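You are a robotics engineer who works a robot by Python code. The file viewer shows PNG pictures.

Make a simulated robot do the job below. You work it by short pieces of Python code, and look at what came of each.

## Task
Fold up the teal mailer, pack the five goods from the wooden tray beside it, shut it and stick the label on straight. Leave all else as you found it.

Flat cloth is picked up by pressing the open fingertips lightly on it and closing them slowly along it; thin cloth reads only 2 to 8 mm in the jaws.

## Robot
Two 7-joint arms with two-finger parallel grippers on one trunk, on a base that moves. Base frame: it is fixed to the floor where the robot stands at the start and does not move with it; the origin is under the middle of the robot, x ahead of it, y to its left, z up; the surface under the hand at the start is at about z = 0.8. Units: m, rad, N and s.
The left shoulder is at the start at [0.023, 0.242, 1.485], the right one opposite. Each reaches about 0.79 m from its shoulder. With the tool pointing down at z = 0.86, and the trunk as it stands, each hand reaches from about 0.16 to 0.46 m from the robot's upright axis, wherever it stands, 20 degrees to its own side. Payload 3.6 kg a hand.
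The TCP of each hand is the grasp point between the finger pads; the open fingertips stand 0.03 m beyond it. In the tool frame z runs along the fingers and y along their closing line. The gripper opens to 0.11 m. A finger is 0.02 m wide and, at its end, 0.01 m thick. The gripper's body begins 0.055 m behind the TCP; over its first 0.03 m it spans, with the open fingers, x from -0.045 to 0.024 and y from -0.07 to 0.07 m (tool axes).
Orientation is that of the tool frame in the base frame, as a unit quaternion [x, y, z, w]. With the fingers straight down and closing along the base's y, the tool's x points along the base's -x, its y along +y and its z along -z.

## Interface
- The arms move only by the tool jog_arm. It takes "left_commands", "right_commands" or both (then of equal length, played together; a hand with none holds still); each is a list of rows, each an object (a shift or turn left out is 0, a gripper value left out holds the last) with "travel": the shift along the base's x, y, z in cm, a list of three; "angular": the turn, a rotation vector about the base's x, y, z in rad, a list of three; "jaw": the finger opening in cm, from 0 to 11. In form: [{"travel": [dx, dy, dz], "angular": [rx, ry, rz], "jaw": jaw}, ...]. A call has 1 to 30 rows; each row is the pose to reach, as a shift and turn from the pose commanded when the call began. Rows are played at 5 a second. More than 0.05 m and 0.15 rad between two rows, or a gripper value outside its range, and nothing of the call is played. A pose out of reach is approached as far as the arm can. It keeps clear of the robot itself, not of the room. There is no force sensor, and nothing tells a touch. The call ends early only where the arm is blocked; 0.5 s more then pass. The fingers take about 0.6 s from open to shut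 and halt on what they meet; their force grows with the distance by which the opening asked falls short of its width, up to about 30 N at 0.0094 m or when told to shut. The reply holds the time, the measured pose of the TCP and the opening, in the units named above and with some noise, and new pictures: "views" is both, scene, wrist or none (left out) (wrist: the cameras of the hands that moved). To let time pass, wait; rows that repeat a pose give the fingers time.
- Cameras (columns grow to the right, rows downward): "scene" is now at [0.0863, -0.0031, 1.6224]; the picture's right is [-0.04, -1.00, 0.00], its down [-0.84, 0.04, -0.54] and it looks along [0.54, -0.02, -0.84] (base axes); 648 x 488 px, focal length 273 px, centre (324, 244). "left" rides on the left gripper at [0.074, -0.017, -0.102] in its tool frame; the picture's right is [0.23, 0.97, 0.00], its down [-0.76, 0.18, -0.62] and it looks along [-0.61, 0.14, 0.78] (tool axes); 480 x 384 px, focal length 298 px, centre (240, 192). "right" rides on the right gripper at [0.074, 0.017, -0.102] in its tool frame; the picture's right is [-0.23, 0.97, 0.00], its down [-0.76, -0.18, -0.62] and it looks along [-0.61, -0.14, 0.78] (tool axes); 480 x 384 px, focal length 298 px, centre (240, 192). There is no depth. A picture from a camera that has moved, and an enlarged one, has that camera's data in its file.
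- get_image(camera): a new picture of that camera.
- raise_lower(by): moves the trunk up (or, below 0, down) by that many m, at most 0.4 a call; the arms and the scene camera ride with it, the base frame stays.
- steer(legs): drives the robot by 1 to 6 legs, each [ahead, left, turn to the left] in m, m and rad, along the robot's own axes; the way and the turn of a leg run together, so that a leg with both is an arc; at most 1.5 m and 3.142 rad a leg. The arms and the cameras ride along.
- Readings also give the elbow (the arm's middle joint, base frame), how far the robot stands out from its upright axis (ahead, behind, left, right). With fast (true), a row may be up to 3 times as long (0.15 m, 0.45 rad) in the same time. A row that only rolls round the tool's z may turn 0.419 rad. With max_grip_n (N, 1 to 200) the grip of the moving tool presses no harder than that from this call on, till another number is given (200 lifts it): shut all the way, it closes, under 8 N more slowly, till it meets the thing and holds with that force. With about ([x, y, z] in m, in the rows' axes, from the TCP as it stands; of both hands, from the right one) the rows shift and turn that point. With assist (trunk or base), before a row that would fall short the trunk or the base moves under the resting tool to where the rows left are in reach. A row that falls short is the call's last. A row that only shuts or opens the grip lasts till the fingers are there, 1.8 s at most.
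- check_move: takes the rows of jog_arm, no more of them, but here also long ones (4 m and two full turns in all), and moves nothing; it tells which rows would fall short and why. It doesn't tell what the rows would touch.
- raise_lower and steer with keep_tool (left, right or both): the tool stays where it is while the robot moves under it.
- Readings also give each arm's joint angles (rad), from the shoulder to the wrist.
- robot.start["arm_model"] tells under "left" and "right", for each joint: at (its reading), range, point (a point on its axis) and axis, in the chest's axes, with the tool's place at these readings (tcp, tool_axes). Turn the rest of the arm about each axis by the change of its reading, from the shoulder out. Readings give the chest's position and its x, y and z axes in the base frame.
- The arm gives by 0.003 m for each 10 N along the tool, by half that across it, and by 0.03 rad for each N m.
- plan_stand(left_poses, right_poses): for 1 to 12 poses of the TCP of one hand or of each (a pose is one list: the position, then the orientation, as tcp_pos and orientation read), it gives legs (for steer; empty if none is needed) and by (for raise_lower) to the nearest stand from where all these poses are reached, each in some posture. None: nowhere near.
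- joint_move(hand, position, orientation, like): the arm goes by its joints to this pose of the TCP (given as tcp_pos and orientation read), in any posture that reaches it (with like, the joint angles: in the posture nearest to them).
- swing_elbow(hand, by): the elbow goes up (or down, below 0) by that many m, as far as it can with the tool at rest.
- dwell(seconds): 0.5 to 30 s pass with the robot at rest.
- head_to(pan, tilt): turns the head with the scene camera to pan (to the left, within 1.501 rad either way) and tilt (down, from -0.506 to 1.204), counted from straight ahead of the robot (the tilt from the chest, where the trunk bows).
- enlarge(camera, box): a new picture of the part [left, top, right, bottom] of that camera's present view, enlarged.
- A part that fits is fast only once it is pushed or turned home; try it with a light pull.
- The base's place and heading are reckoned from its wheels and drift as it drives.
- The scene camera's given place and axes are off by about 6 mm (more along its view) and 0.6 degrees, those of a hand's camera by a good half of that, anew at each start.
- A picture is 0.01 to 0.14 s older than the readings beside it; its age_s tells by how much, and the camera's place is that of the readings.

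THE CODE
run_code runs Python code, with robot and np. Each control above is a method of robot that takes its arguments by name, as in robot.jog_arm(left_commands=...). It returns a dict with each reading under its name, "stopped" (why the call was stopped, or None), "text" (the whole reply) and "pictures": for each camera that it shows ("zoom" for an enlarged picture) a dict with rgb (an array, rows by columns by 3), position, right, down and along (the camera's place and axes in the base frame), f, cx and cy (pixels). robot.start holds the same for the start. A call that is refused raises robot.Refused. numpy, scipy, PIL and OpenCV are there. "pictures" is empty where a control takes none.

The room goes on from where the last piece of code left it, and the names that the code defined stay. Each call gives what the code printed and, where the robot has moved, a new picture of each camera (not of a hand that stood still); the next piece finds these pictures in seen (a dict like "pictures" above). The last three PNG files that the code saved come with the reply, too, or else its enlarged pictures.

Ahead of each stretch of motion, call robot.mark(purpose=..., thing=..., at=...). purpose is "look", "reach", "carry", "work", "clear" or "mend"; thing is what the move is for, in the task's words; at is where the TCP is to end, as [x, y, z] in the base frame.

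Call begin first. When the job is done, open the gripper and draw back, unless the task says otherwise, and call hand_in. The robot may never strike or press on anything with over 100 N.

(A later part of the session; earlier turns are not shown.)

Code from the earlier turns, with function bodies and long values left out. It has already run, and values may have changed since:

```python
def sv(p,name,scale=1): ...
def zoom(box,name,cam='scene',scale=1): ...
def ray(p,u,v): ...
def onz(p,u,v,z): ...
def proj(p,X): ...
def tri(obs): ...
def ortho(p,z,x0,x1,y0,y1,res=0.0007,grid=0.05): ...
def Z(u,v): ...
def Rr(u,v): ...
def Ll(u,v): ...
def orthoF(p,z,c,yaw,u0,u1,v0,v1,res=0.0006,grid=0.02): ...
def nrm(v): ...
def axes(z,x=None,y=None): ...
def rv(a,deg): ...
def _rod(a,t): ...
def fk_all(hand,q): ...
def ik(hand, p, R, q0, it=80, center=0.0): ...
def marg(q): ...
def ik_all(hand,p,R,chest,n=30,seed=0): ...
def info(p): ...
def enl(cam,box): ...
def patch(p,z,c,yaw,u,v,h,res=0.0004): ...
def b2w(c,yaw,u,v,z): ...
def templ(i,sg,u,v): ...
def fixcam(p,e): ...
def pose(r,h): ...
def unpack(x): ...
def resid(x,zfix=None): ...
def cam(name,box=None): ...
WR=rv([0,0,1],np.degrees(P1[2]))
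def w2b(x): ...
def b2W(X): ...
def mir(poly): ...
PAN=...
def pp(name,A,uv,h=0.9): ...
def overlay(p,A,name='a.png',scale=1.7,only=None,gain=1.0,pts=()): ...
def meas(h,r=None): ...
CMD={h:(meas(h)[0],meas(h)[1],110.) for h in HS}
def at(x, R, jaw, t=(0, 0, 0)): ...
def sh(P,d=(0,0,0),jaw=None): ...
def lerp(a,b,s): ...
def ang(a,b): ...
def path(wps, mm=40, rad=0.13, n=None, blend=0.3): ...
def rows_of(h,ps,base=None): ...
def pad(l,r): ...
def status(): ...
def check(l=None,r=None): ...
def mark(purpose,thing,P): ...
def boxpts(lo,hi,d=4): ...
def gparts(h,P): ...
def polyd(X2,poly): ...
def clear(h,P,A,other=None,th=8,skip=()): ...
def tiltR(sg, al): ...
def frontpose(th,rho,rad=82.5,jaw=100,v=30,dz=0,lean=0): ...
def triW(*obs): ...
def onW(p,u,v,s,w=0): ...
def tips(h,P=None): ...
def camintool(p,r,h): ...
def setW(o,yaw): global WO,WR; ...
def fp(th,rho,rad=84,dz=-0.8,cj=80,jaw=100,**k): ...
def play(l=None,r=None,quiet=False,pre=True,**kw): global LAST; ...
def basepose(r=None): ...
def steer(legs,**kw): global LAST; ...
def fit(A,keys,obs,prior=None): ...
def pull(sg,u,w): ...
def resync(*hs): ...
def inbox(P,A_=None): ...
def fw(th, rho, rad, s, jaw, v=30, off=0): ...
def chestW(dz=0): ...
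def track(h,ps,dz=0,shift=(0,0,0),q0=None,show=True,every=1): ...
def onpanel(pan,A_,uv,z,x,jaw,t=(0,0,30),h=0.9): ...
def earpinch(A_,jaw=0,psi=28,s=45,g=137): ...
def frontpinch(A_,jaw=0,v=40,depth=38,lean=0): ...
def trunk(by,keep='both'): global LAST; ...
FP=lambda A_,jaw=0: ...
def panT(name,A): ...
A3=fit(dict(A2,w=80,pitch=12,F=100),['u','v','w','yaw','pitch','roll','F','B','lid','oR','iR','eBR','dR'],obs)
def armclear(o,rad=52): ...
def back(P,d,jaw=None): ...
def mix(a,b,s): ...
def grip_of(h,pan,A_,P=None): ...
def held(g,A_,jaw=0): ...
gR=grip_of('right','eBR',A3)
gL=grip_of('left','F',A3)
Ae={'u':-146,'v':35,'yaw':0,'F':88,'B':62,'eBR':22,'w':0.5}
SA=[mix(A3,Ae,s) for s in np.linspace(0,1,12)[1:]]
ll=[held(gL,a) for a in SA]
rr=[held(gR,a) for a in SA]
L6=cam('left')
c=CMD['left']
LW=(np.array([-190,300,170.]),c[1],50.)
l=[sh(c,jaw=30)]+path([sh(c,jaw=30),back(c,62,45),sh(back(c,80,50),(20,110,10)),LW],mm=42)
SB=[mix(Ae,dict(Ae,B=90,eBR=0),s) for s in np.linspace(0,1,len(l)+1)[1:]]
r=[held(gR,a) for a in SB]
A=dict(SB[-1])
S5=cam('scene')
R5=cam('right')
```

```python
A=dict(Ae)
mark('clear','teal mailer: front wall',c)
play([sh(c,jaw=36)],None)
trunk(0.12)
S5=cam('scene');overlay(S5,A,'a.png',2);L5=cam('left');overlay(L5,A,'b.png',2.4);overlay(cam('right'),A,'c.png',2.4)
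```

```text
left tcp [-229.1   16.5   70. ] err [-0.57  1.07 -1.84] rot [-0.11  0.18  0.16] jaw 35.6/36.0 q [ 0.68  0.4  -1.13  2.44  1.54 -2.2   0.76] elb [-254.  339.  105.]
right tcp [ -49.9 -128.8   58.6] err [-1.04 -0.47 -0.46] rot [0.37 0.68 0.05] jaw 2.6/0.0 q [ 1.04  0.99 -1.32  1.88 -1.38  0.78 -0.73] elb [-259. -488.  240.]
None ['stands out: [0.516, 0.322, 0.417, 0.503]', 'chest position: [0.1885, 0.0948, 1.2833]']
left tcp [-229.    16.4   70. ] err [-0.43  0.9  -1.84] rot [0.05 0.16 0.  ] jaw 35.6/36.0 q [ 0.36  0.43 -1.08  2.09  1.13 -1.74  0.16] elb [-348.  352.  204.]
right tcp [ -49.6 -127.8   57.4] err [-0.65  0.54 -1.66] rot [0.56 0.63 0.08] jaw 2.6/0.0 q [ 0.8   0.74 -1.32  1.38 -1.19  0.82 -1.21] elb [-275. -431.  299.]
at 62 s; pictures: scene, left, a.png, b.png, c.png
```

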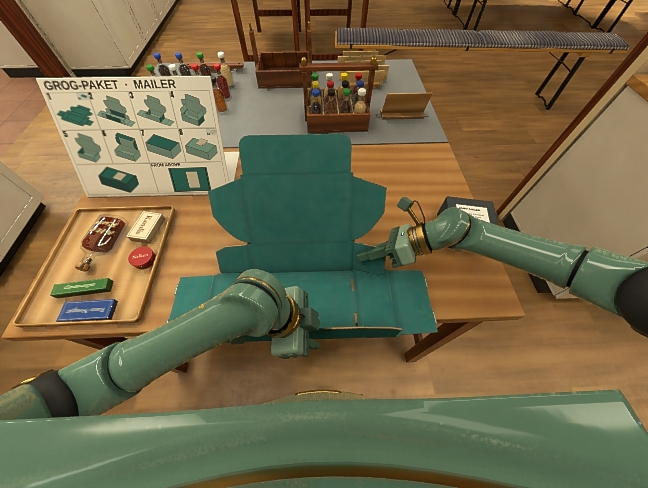

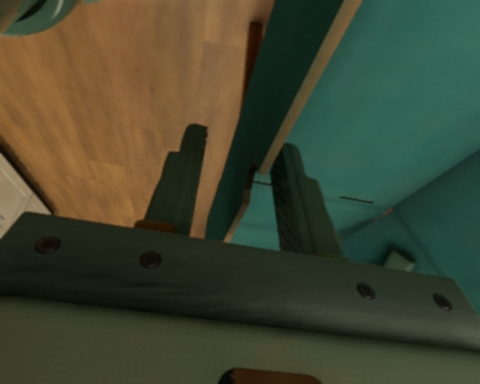

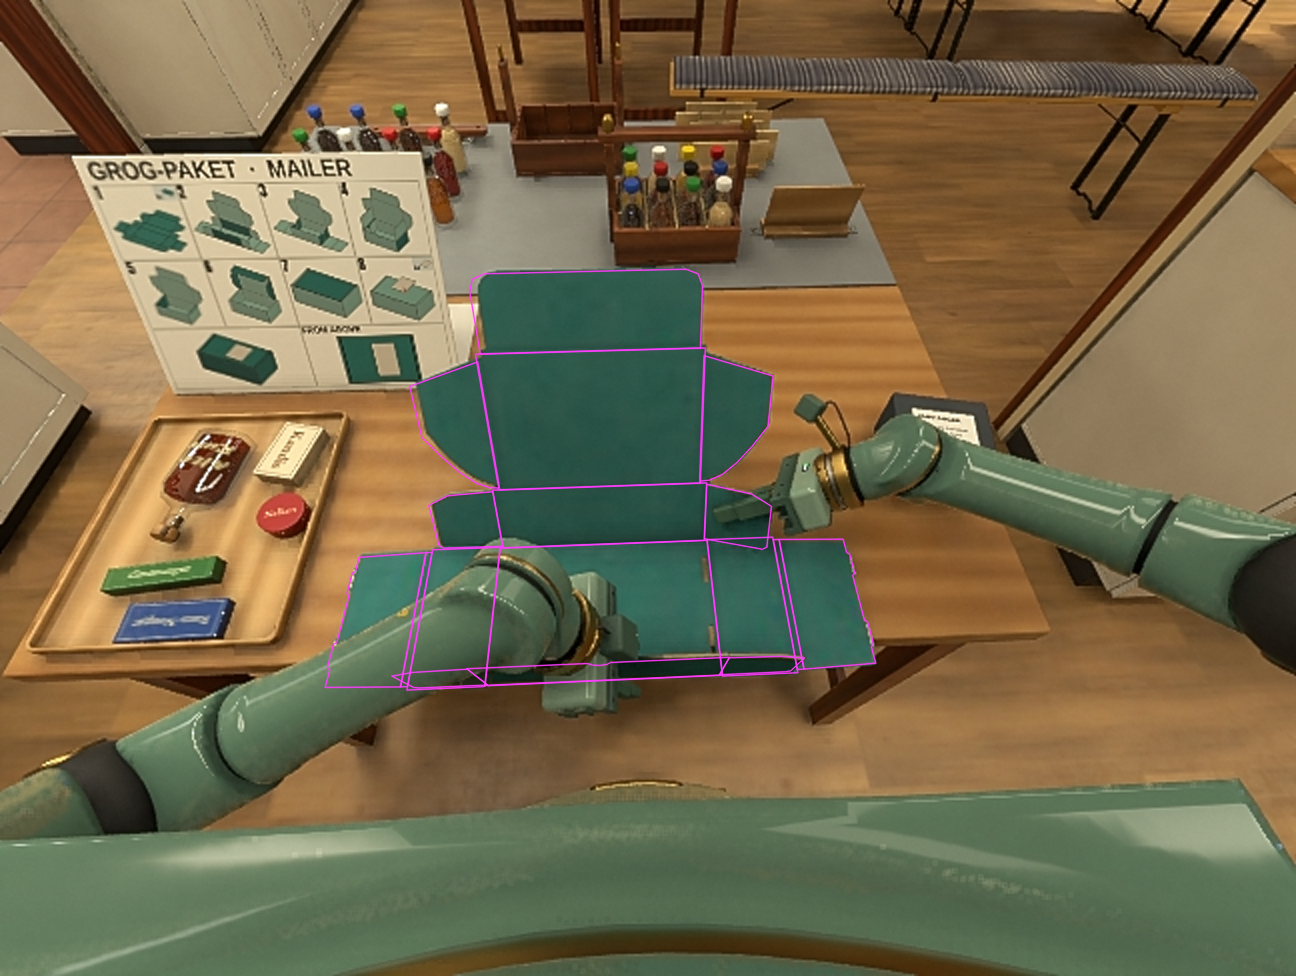

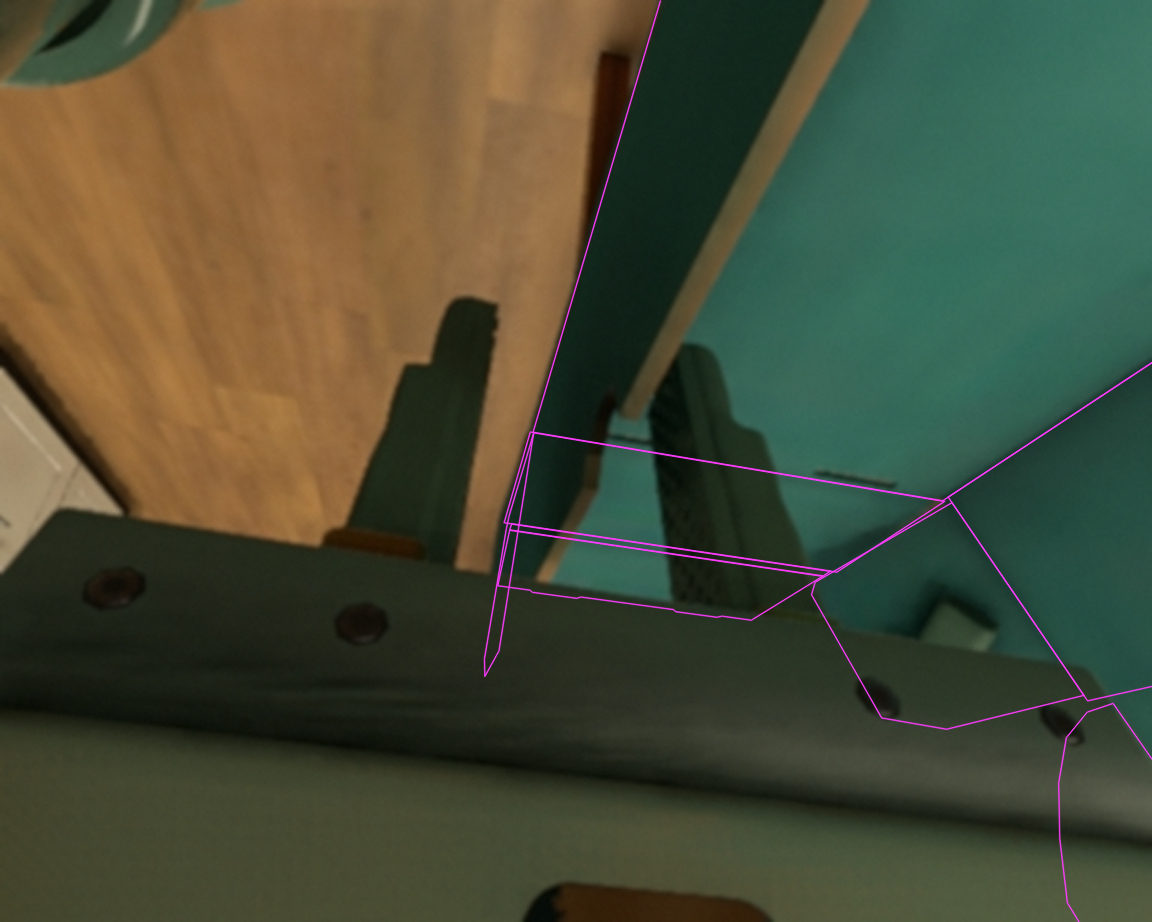

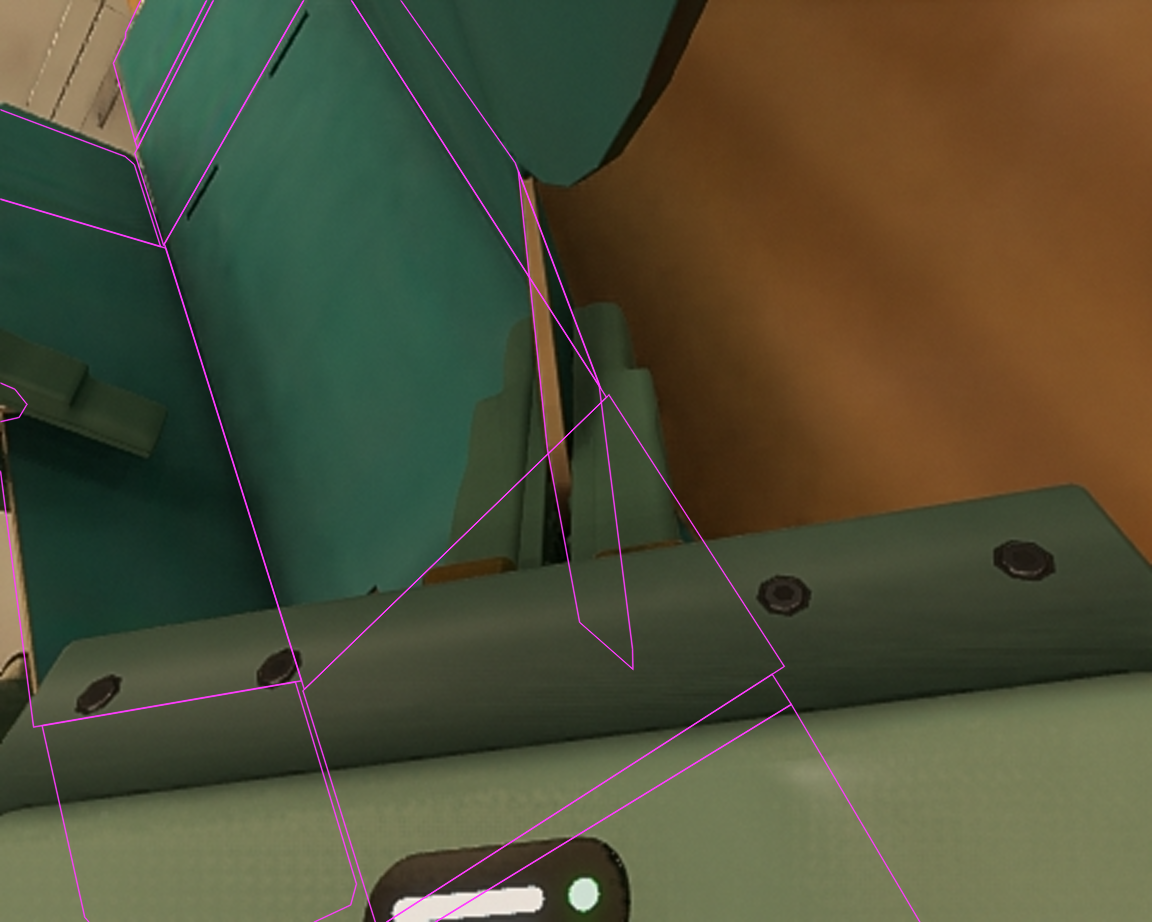

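```python
c=CMD['left']
LW=(np.array([-165,300,150.]),c[1],50.)
l=path([c,sh(c,(0,10,65),45),sh(c,(25,120,90),50),LW],mm=45)
SB=[mix(Ae,dict(Ae,B=90,eBR=0),s) for s in np.linspace(0,1,len(l)+1)[1:]]
SC=[dict(Ae,B=b,eBR=p) for b,p in ((97,-3),(104,-6),(111,-9),(118,-12),(125,-15),(131,-17),(135,-18))]
r=[held(gR,a) for a in SB+SC]
print([clear('left',P,a) for P,a in zip(pad(l,r)[0],SB+SC)]);print(armclear(track('left',l,show=False)));print(armclear(track('right',r,show=False)))
mark('work','teal mailer: back wall',r[-1])
play(l,r)
A=dict(SC[-1]);S5=cam('scene');overlay(S5,A,'a.png',2);L5=cam('left');overlay(L5,A,'b.png',2.4);R5=cam('right');overlay(R5,A,'c.png',2.4)
```

```text
[{}, {}, {}, {}, {}, {}, {}, {}, {}, {}, {}, {}, {}, {}, {}]
['tray 166', 'tray 179', 'tray 209', 'tray 241', 'tray 261', 'tray 246', 'tray 231', 'tray 222']
['label 39', 'label 35', 'label 31', 'label 28', 'label 25', 'label 23', 'label 22', 'label 21', 'label 24', 'label 29', 'label 34', 'label 41', 'label 48', 'label 55', 'label 60']
left tcp [-165.7  301.   150.4] err [-0.71  1.    0.4 ] rot [-0.1  -0.03 -0.05] jaw 49.8/50.0 q [ 0.19  1.24 -0.48  2.13  1.82 -1.44 -0.55] elb [-405.  533.  370.]
right tcp [ -96.7 -128.1   51.3] err [-1.68  0.05 -1.07] rot [ 0.03  0.68 -0.28] jaw 2.6/0.0 q [ 0.55  0.81 -1.12  1.58 -1.33  0.72 -2.55] elb [-329. -450.  279.]
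at 65 s; pictures: scene, right, left, a.png, b.png, c.png
```

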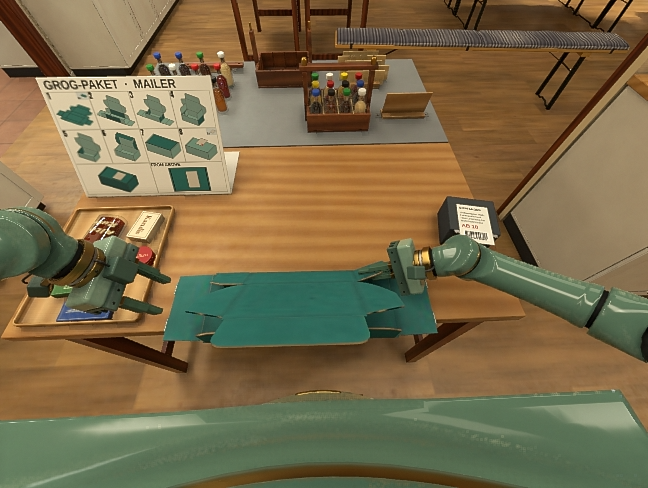

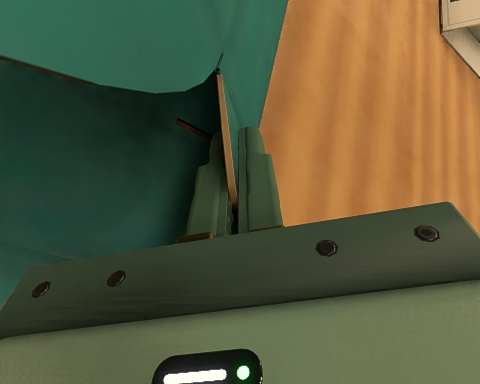

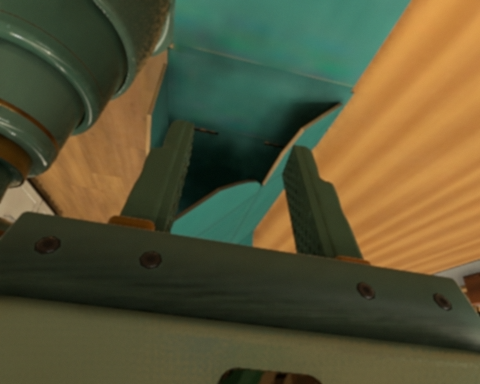

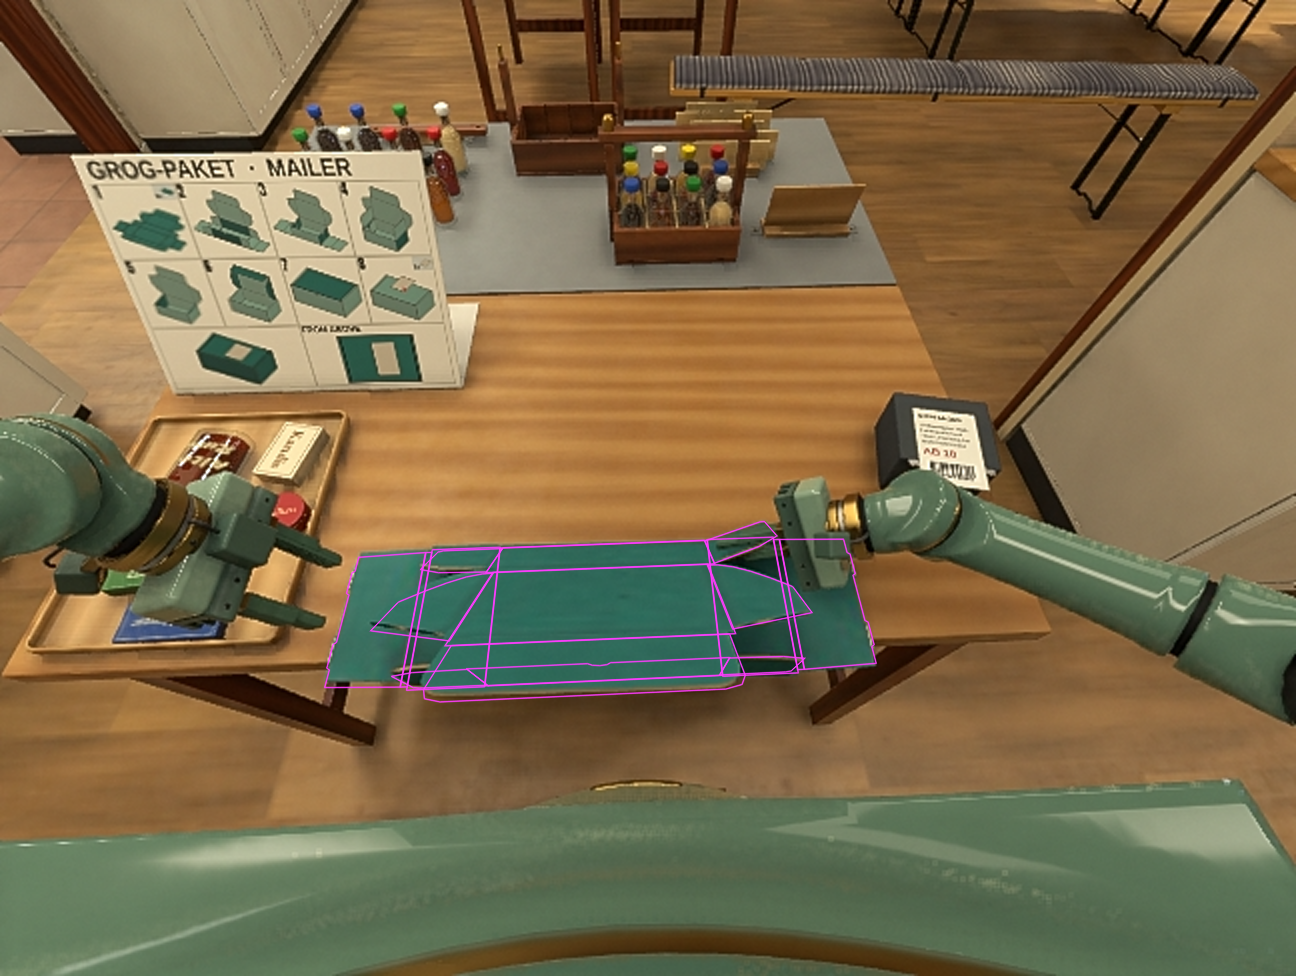

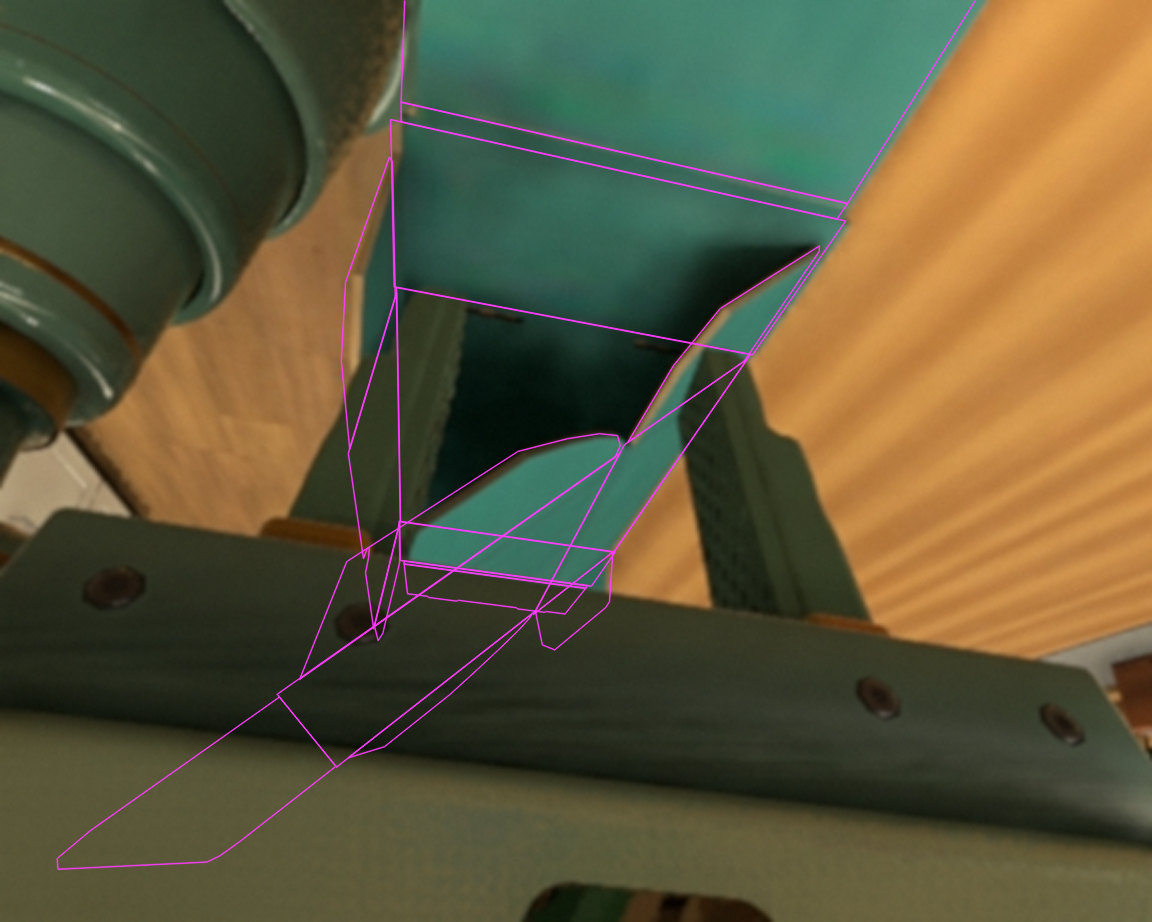

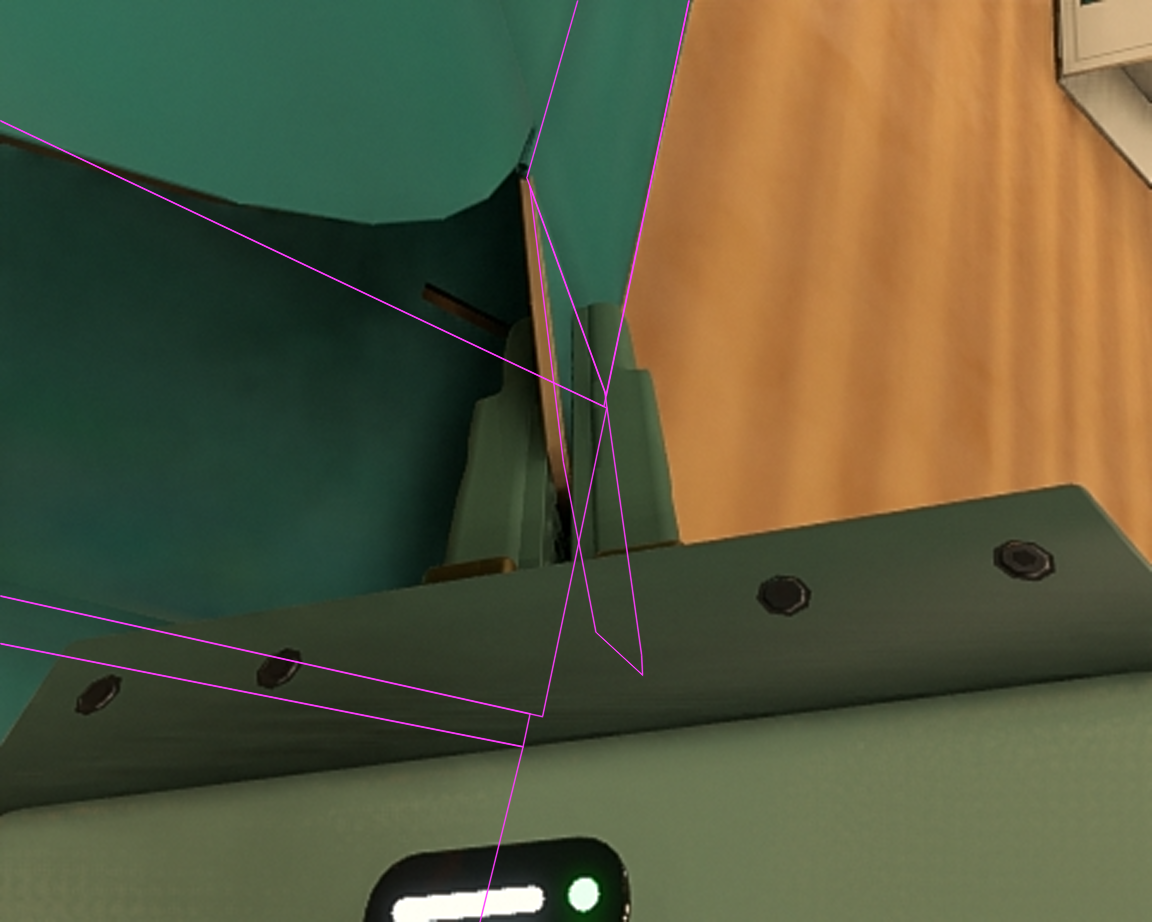

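```python
SD=[dict(Ae,B=b,eBR=p) for b,p in ((129,-16),(122,-14),(115,-11),(108,-8),(101,-5),(95,-2),(90,1),(88,7),(87.5,14),(87.5,21),(87.5,28))]
r=[held(gR,a) for a in SD]
A=dict(SD[-1],F=90,u=-145,v=34)
FX=lambda A_,jaw=0:frontpinch(A_,jaw,v=62,depth=40,lean=22)
pre=back(FX(A,40),55)
l=[CMD['left']]*3+path([CMD['left'],sh(pre,(0,70,15)),pre],n=8)
print([clear('left',P,a,Q) for P,a,Q in zip(l,SD,r)])
print([clear('right',P,a,skip=('eBR','B')) for P,a in zip(r,SD)])
mark('work','teal mailer: back wall',r[-1])
play(l,r)
S5=cam('scene',[150,130,500,380]);overlay(S5,A,'a.png',2);L5=cam('left');overlay(L5,A,'b.png',2.4);R5=cam('right');overlay(R5,A,'c.png',2.4)
```

```text
[{}, {}, {}, {}, {}, {}, {}, {}, {}, {}, {}]
[{}, {}, {}, {}, {}, {}, {}, {}, {}, {}, {}]
left tcp [-227.2  127.2  122.2] err [-0.25 -0.69 -0.01] rot [ 0.04  0.39 -0.22] jaw 40.7/40.0 q [ 0.31  0.78 -0.85  2.34  1.41 -1.75  0.09] elb [-369.  446.  256.]
right tcp [ -80.8 -126.3   59.7] err [-1.72  0.36 -0.41] rot [0.39 0.33 0.08] jaw 2.6/0.0 q [ 0.55  0.86 -1.22  1.69 -1.25  0.27 -1.27] elb [-336. -463.  287.]
at 68 s; pictures: scene, right, left, a.png, b.png, c.png
```

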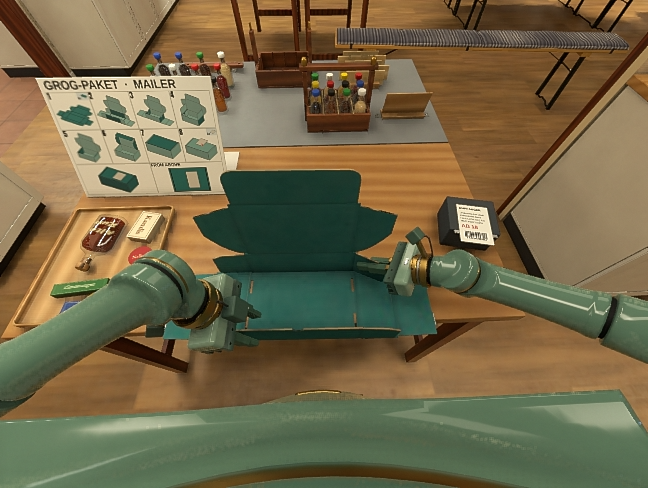

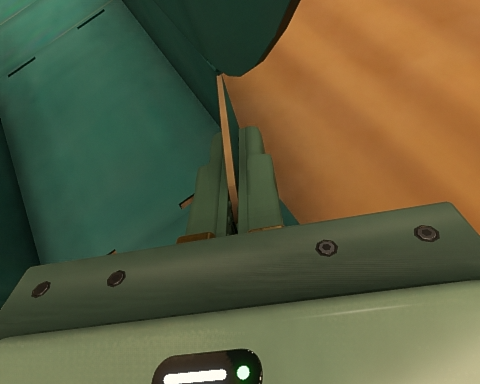

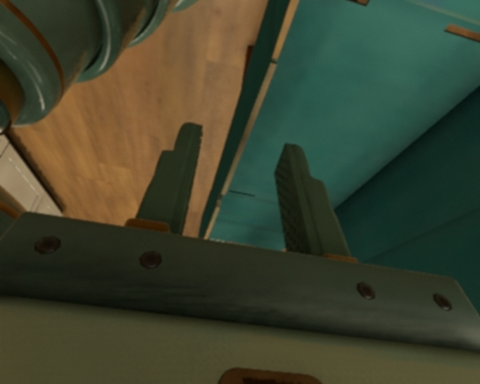

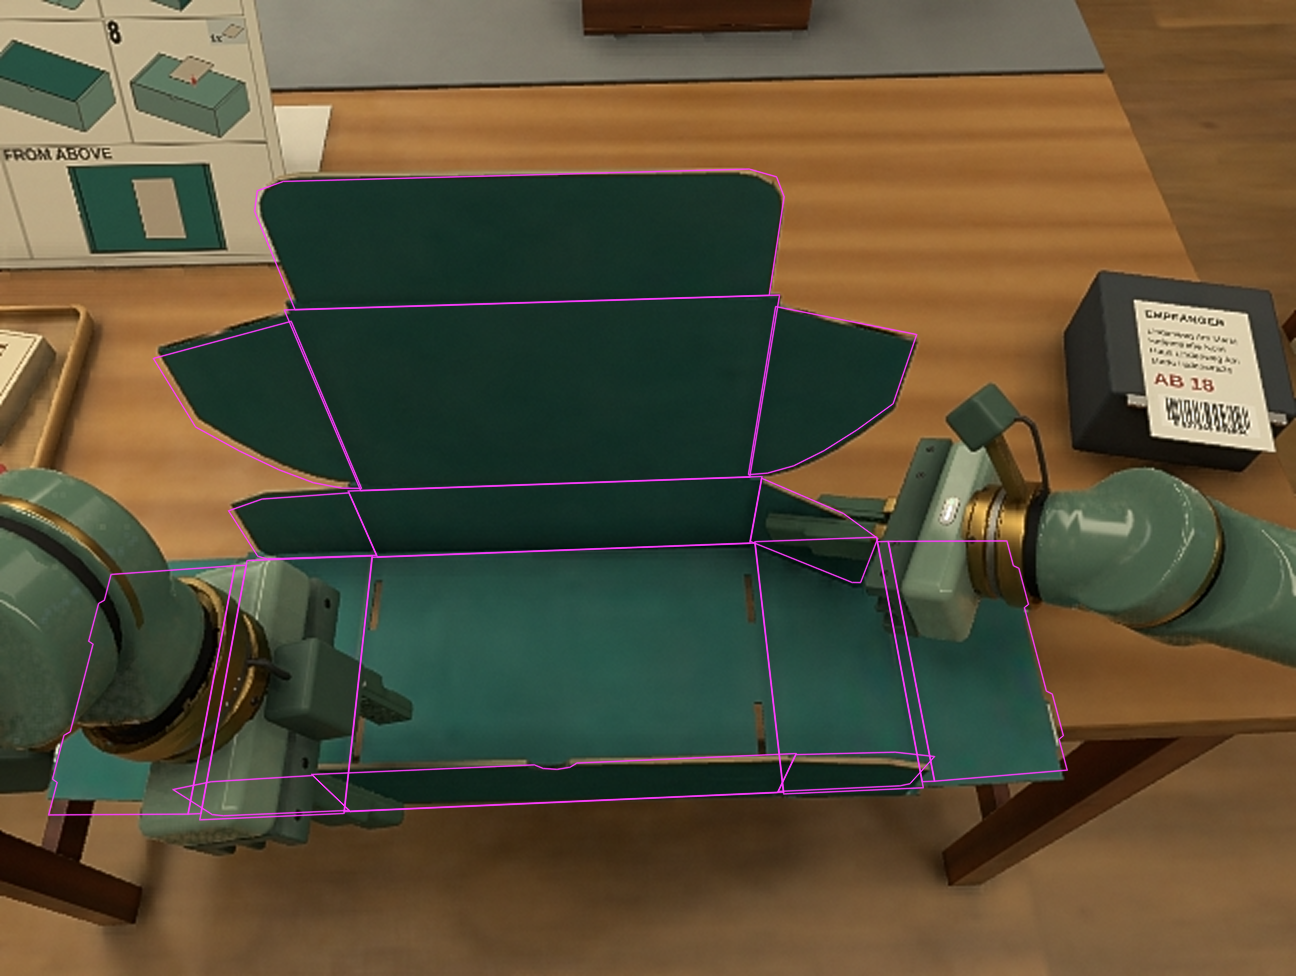

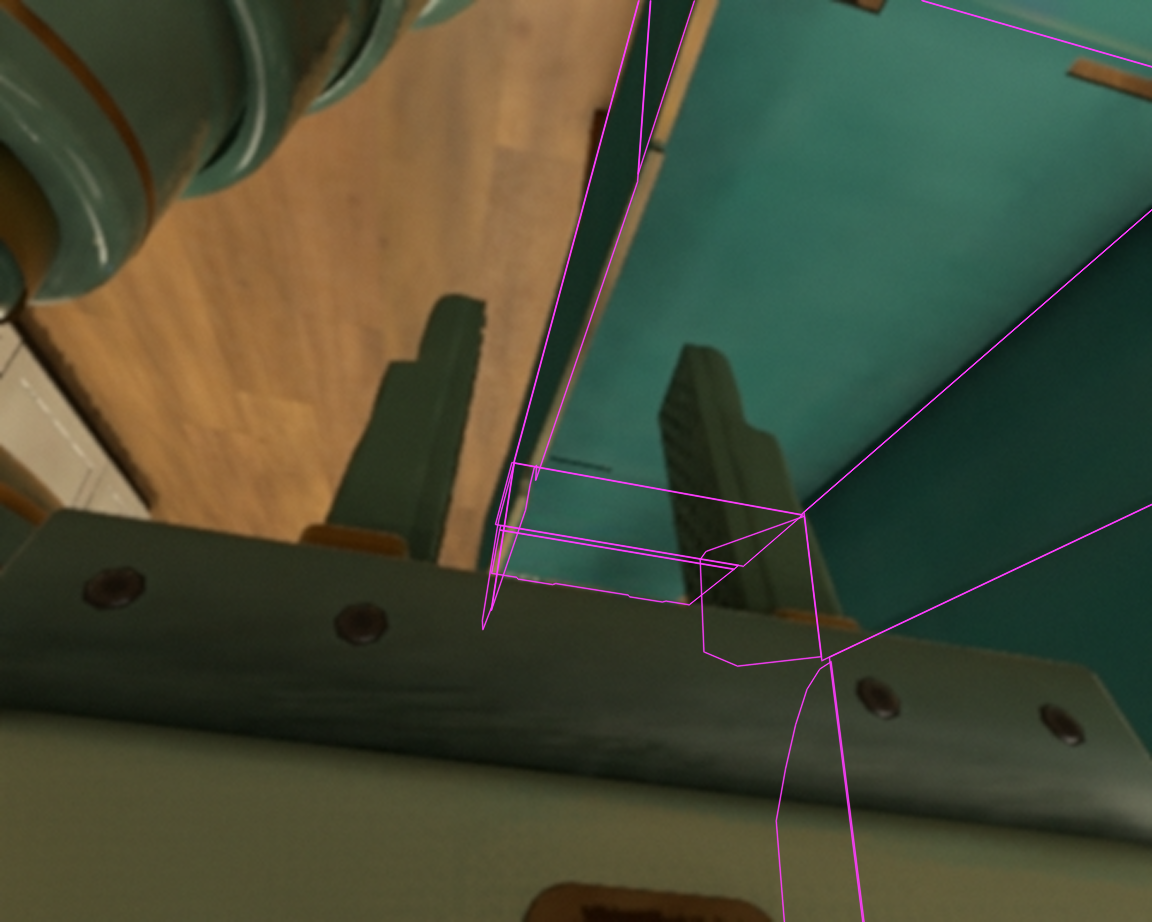

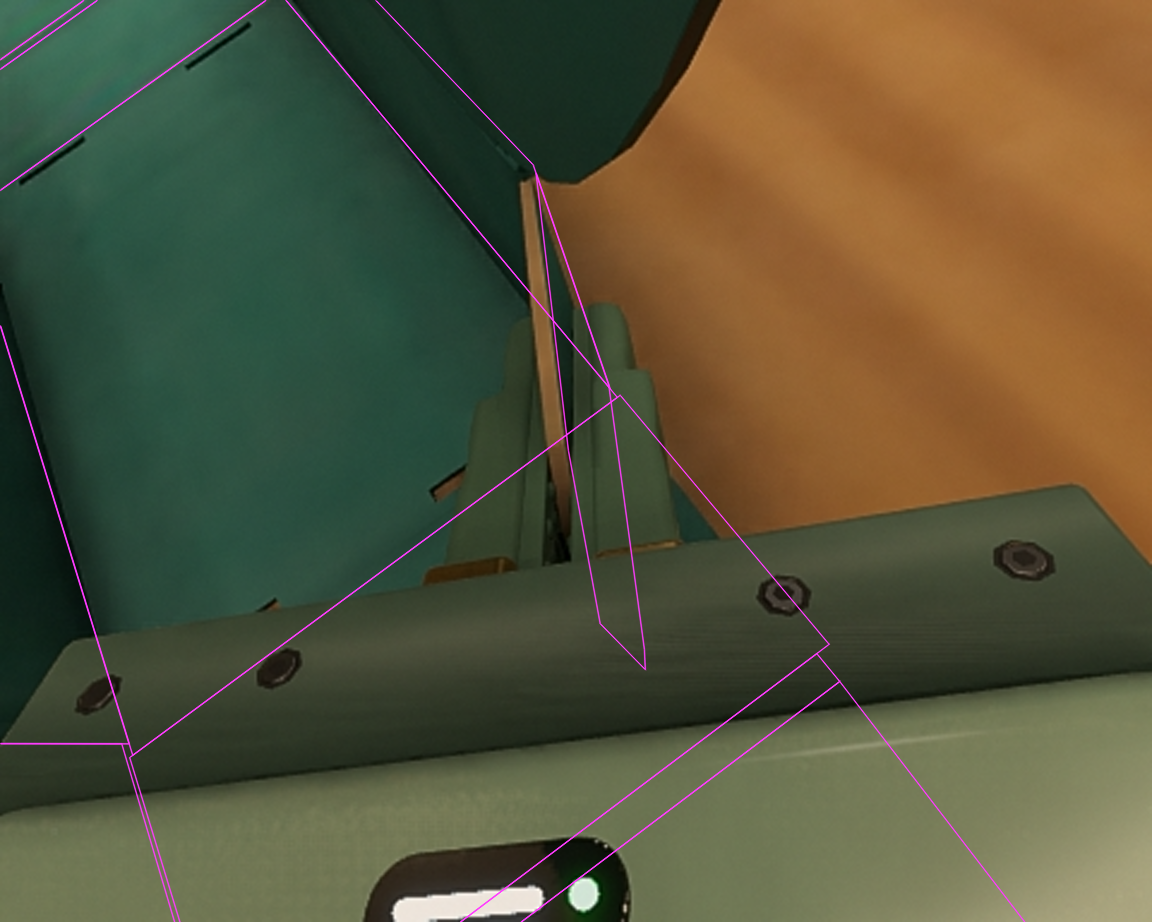

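```python
A=fit(dict(A,w=0),['u','v','yaw','F','B','eBR'],[(S5,1063,779,2,'iR',(-76.5,-298.6)),(S5,749,598,2,'base',(43,-122)),(S5,376,605,2,'base',(43,122)),(S5,52,800,2,'iL',(-76.5,298.6)),(S5,928,767,2,'eFR',(-147,-201.5)),(S5,548,764,2,'F',(-160,0)),(S5,916,336,2,'dR',(291.5,-190.5)),(S5,159,349,2,'dL',(291.5,190.5)),(S5,878,539,2,'eBR',(147,-201.5)),(L5,657,150,2.4,'F',(-164,125)),(R5,218,46,2.4,'base',(43,122)),(R5,52,161,2.4,'base',(-43,122))])
TH=2.6
def touch(h,pan,A_,uv,Rb,jaw,f=+1,side=-1,parts=None,off=0):
    # fingertip f (+1/-1, 0 both) against the outer (side=-1) or inner face of a panel; Rb in box axes
    R=panT('base',A_)[0]@Rb;Rp_,t=panT(pan,A_)
    P=at(pp(pan,A_,uv),R,jaw,(0,f*(jaw/2+5),30))
    G=gparts(h,P);X=np.vstack([G[k] for k in parts or {1:['f+'],-1:['f-'],0:['f+','f-']}[f]])
    Y=(X-t)@Rp_;n=Rp_[:,2]*side;m=polyd(Y[:,:2],PAN[pan][3])<1.0
    d=((Y[m,2]-0.9)*side).min();return sh(P,n*(TH/2-d+off))
def lean(sg,z): return axes([z[0],-sg*z[1],z[2]],x=[0,-sg*0.5,1] if z[1]>0 else None)
def leanO(sg,z,camup=True): # camera up-and-inward, closing line kept along u as far as may be
    z=nrm([z[0],-sg*z[1],z[2]]);R=axes(z,y=[1,0,0])
    if (R[:,0]@[0,-sg,1]>0)!=camup: R=axes(z,y=[-1,0,0])
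    return R
def earpose(h,sg,which,A_,ph,z,jaw,r=55,w=48,f=None,camup=True,off=0):
    pan='e'+which+('L' if sg>0 else 'R');a=dict(A_);a[pan]=ph;R=leanO(sg,z,camup)
    if f is None: f=int(np.sign(R[0,1])) if which=='B' else 0
    return touch(h,pan,a,((82+w)*(1 if which=='B' else -1),sg*(125+r)),R,jaw,f,off=off),a
FXp=FX(A)
keys=[(32,(0.42,0.76,-0.5),62,40,44),(48,(0.40,0.72,-0.57),64,46,45),(66,(0.36,0.66,-0.66),64,52,46),(86,(0.3,0.6,-0.74),62,55,47),(105,(0.27,0.55,-0.79),60,56,48),(122,(0.25,0.5,-0.83),58,56,48),(136,(0.25,0.48,-0.84),56,56,48)]
EB=[earpose('right',-1,'B',A,ph,z,j,r,w) for ph,z,j,r,w in keys]
print(CMD['right'][1][:,2],CMD['right'][0])
for P,a in EB: print(a['eBR'],P[0].round(),clear('right',P,a,FXp,th=10))
A4=dict(A,eBR=91)
EF=[earpose('right',-1,'F',A4,ph,(0,0.5,-0.87),0,56,48,off=o) for ph,o in ((0,8),(10,0),(28,0),(48,0),(68,0),(88,0),(106,0),(122,0),(136,0))]
for P,a in EF: print(a['eFR'],P[0].round(),clear('right',P,a,FXp,th=10))
```

```text
{'u': -143.3, 'v': 35.6, 'yaw': -1.3, 'F': 88.1, 'B': 86.9, 'eBR': 26.2} res mm [-0.2 -0.   0.9  0.1 -0.  -0.1 -2.8  0.   0.3 -1.   0.9  1.8  0.3  0.8  0.3 -0.7 -0.3 -0.1  0.1  2.6 -0.2 -1.  -0.2 -0.7]
[ 0.3925  0.7834 -0.4819] [ -79.1303 -126.6539   60.1144]
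32 [-121. -139.   52.] {'f+|eBR': 0.4}
48 [-136. -138.   55.] {'f+|eBR': 0.4, 'body|eFR': 6.0}
66 [-151. -131.   60.] {'f+|eBR': 0.4, 'body|eFR': -0.0}
86 [-160. -114.   65.] {'f+|eBR': 0.4, 'f-|eFR': 8.1, 'body|eFR': 0.8}
105 [-160.  -95.   68.] {'f+|eBR': 0.4, 'body|eFR': -0.4}
122 [-155.  -79.   69.] {'f+|eBR': 0.4, 'body|eFR': -0.7}
136 [-147.  -66.   69.] {'f+|eBR': 0.4, 'body|eFR': 1.1}
0 [-257. -158.   74.] {'f+|eFR': 8.4}
10 [-239. -160.   75.] {'f+|eFR': 0.4}
28 [-219. -159.   75.] {'f+|eFR': 0.7}
48 [-199. -151.   76.] {'f+|eFR': 0.4, 'f-|eFR': 7.1}
68 [-184. -137.   76.] {'f+|eFR': 0.4, 'f-|eFR': 4.1}
88 [-175. -116.   77.] {'f+|eFR': 0.4, 'f-|eFR': 0.7}
106 [-173. -100.   77.] {'f+|eFR': 3.2, 'f-|eFR': 0.4}
122 [-175.  -86.   77.] {'f+|eFR': 5.7, 'f-|eFR': 0.4}
136 [-180.  -73.   77.] {'f+|eFR': 7.6, 'f-|eFR': 0.4}
at 68 s; pictures: none, as the robot has not moved
```

```python
keys=[(32,(0.38,0.74,-0.55),62,40,46),(48,(0.27,0.66,-0.70),62,46,50),(66,(0.17,0.57,-0.80),60,52,53),(86,(0.1,0.5,-0.86),56,55,54),(105,(0.08,0.47,-0.88),52,56,54),(122,(0.08,0.45,-0.89),48,56,54),(136,(0.08,0.45,-0.89),45,56,54)]
EB=[earpose('right',-1,'B',A,ph,z,j,r,w) for ph,z,j,r,w in keys]
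for P,a in EB: print(a['eBR'],P[0].round(),clear('right',P,a,FXp,th=12))
c=CMD['right']
o1=sh(c,-c[1][:,1]*25,52)   # outer pad stays on the ear while the jaw opens
rb=[sh(c,-c[1][:,1]*9,20),o1]+path([o1]+[P for P,a in EB],mm=18,rad=0.12,blend=0.45)
print(len(rb),clear('right',o1,A,FXp,th=12))
ret=[earpose('right',-1,'B',A,ph,(0.08,0.45,-0.89),45,56,54+dw)[0] for ph,dw in ((110,0),(85,8))]
rf=path([EB[-1][0]]+ret+[sh(ret[-1],(-20,-25,35),10),sh(EF[0][0],(0,0,45)),EF[0][0]],mm=35)
for P in rf: print(P[0].round(),clear('right',P,A4,FXp,th=12))
rf2=path([P for P,a in EF],mm=20,blend=0.45)
o=track('right',rb+rf+rf2,every=5);print(armclear(o));check(None,rb+rf+rf2)
```

```text
32 [-121. -140.   56.] {'f+|eBR': 0.4}
48 [-132. -142.   66.] {'f+|eBR': 0.4}
66 [-145. -135.   75.] {'f+|eBR': 0.4}
86 [-152. -117.   81.] {'f+|eBR': 0.4}
105 [-152.  -98.   82.] {'f+|eBR': 0.4}
122 [-146.  -82.   82.] {'f+|eBR': 0.4}
136 [-137.  -69.   82.] {'f+|eBR': 0.4}
12 {'f+|B': 7.7, 'f+|eBR': 0.0}
[-147. -101.   85.] {'f+|eBR': -0.7}
[-153. -126.  102.] {}
[-170. -142.  123.] {}
[-202. -149.  123.] {}
[-235. -154.  121.] {}
[-257. -158.  108.] {}
[-257. -158.   74.] {'f+|eFR': 8.4}
0 e0.0 [ 0.56  0.87 -1.27  1.72 -1.29  0.22 -1.2 ] elb [-333. -460.  290.] wr [-162. -271.  152.] d 437
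5 e0.0 [ 0.43  0.94 -1.11  1.93 -2.2   0.52 -0.83] elb [-362. -477.  296.] wr [-189. -270.  189.] d 391
10 e0.0 [ 1.05  0.76 -1.69  2.01 -2.45  0.97 -0.42] elb [-243. -433.  342.] wr [-164. -170.  251.] d 372
15 e0.0 [ 0.99  1.06 -1.61  2.29 -2.41  1.   -0.53] elb [-306. -499.  374.] wr [-213. -237.  290.] d 302
20 e0.0 [ 0.72  1.06 -1.46  2.18 -2.37  0.92 -0.7 ] elb [-337. -499.  344.] wr [-223. -254.  240.] d 330
25 e0.0 [ 0.98  0.81 -1.65  2.03 -2.35  0.93 -0.53] elb [-261. -446.  335.] wr [-176. -185.  241.] d 366
26 e0.0 [ 1.    0.76 -1.68  2.04 -2.41  0.94 -0.45] elb [-251. -434.  331.] wr [-182. -168.  241.] d 364
['table 88', 'table 88', 'table 91', 'table 94', 'table 104', 'table 124', 'table 145', 'table 164', 'table 178', 'table 184', 'table 186', 'table 187', 'table 190', 'label 205', 'label 221', 'table 226', 'table 222', 'table 208', 'table 174', 'table 175', 'table 175', 'table 176', 'table 176', 'table 177', 'table 177', 'table 177', 'table 177']
check 27 rows: every row is in reach
at 68 s; pictures: scene
```

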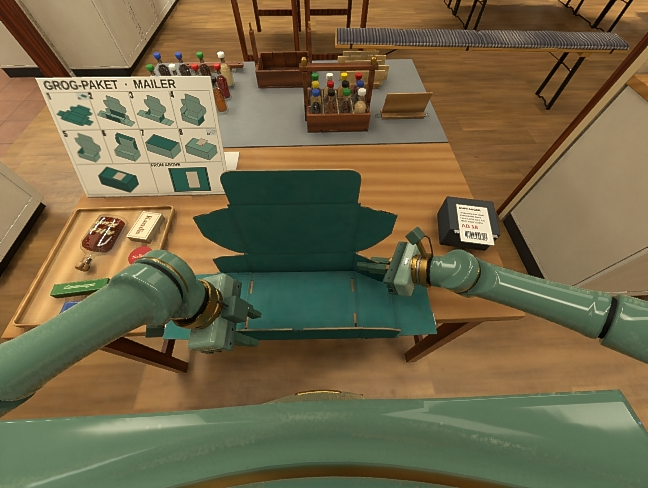

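```python
resync('left')
l=path([CMD['left'],sh(FXp,jaw=36)],mm=22)+[sh(FXp,jaw=15),FXp]
mark('reach','teal mailer: hold the front wall',FXp)
if play(l,None):
    mark('work','teal mailer: right back ear',rb[-1])
    if play(None,rb):
        S6=cam('scene',[250,200,470,365]);overlay(S6,dict(A,eBR=136),'a.png',2)
        mark('reach','teal mailer: right front ear',rf[-1])
        play(None,rf)
S5=cam('scene',[150,130,500,380]);overlay(S5,A4,'b.png',2);R5=cam('right');overlay(R5,A4,'c.png',2.4)
```

```text
left tcp [-227.8  112.1   69.1] err [-1.92  1.32 -1.58] rot [-0.01 -0.23  0.07] jaw 2.5/0.0 q [ 0.21  0.69 -0.87  2.21  1.2  -1.63 -0.08] elb [-389.  425.  233.]
right tcp [ -80.7 -126.4   59.7] err [-1.6   0.29 -0.41] rot [0.3  0.26 0.26] jaw 2.6/0.0 q [ 0.55  0.86 -1.22  1.69 -1.25  0.27 -1.27] elb [-336. -463.  287.]
left tcp [-227.   115.3   68.9] err [-1.11  4.58 -1.78] rot [ 1.06  0.64 -0.23] jaw 2.9/0.0 q [ 0.22  0.7  -0.88  2.21  1.23 -1.66 -0.06] elb [-390.  427.  230.]
right tcp [-132.9  -75.4   83. ] err [ 4.25 -6.11  0.93] rot [-0.66 -0.84 -1.11] jaw 46.3/45.0 q [ 1.74  0.34 -2.57  1.98  0.56 -0.37 -2.14] elb [-146. -329.  489.]
left tcp [-225.1  111.3   71.5] err [0.81 0.6  0.82] rot [ 0.25 -0.27  0.18] jaw 2.5/0.0 q [ 0.22  0.69 -0.87  2.22  1.21 -1.64 -0.06] elb [-393.  426.  229.]
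right tcp [-260.7 -157.4   72.3] err [-3.3   0.38 -1.72] rot [0.13 0.35 0.12] jaw 0.0/0.0 q [ 1.52  0.87 -2.52  2.29  0.54 -0.49 -2.58] elb [-238. -467.  430.]
at 74 s; pictures: scene, right, left, a.png, b.png, c.png
```

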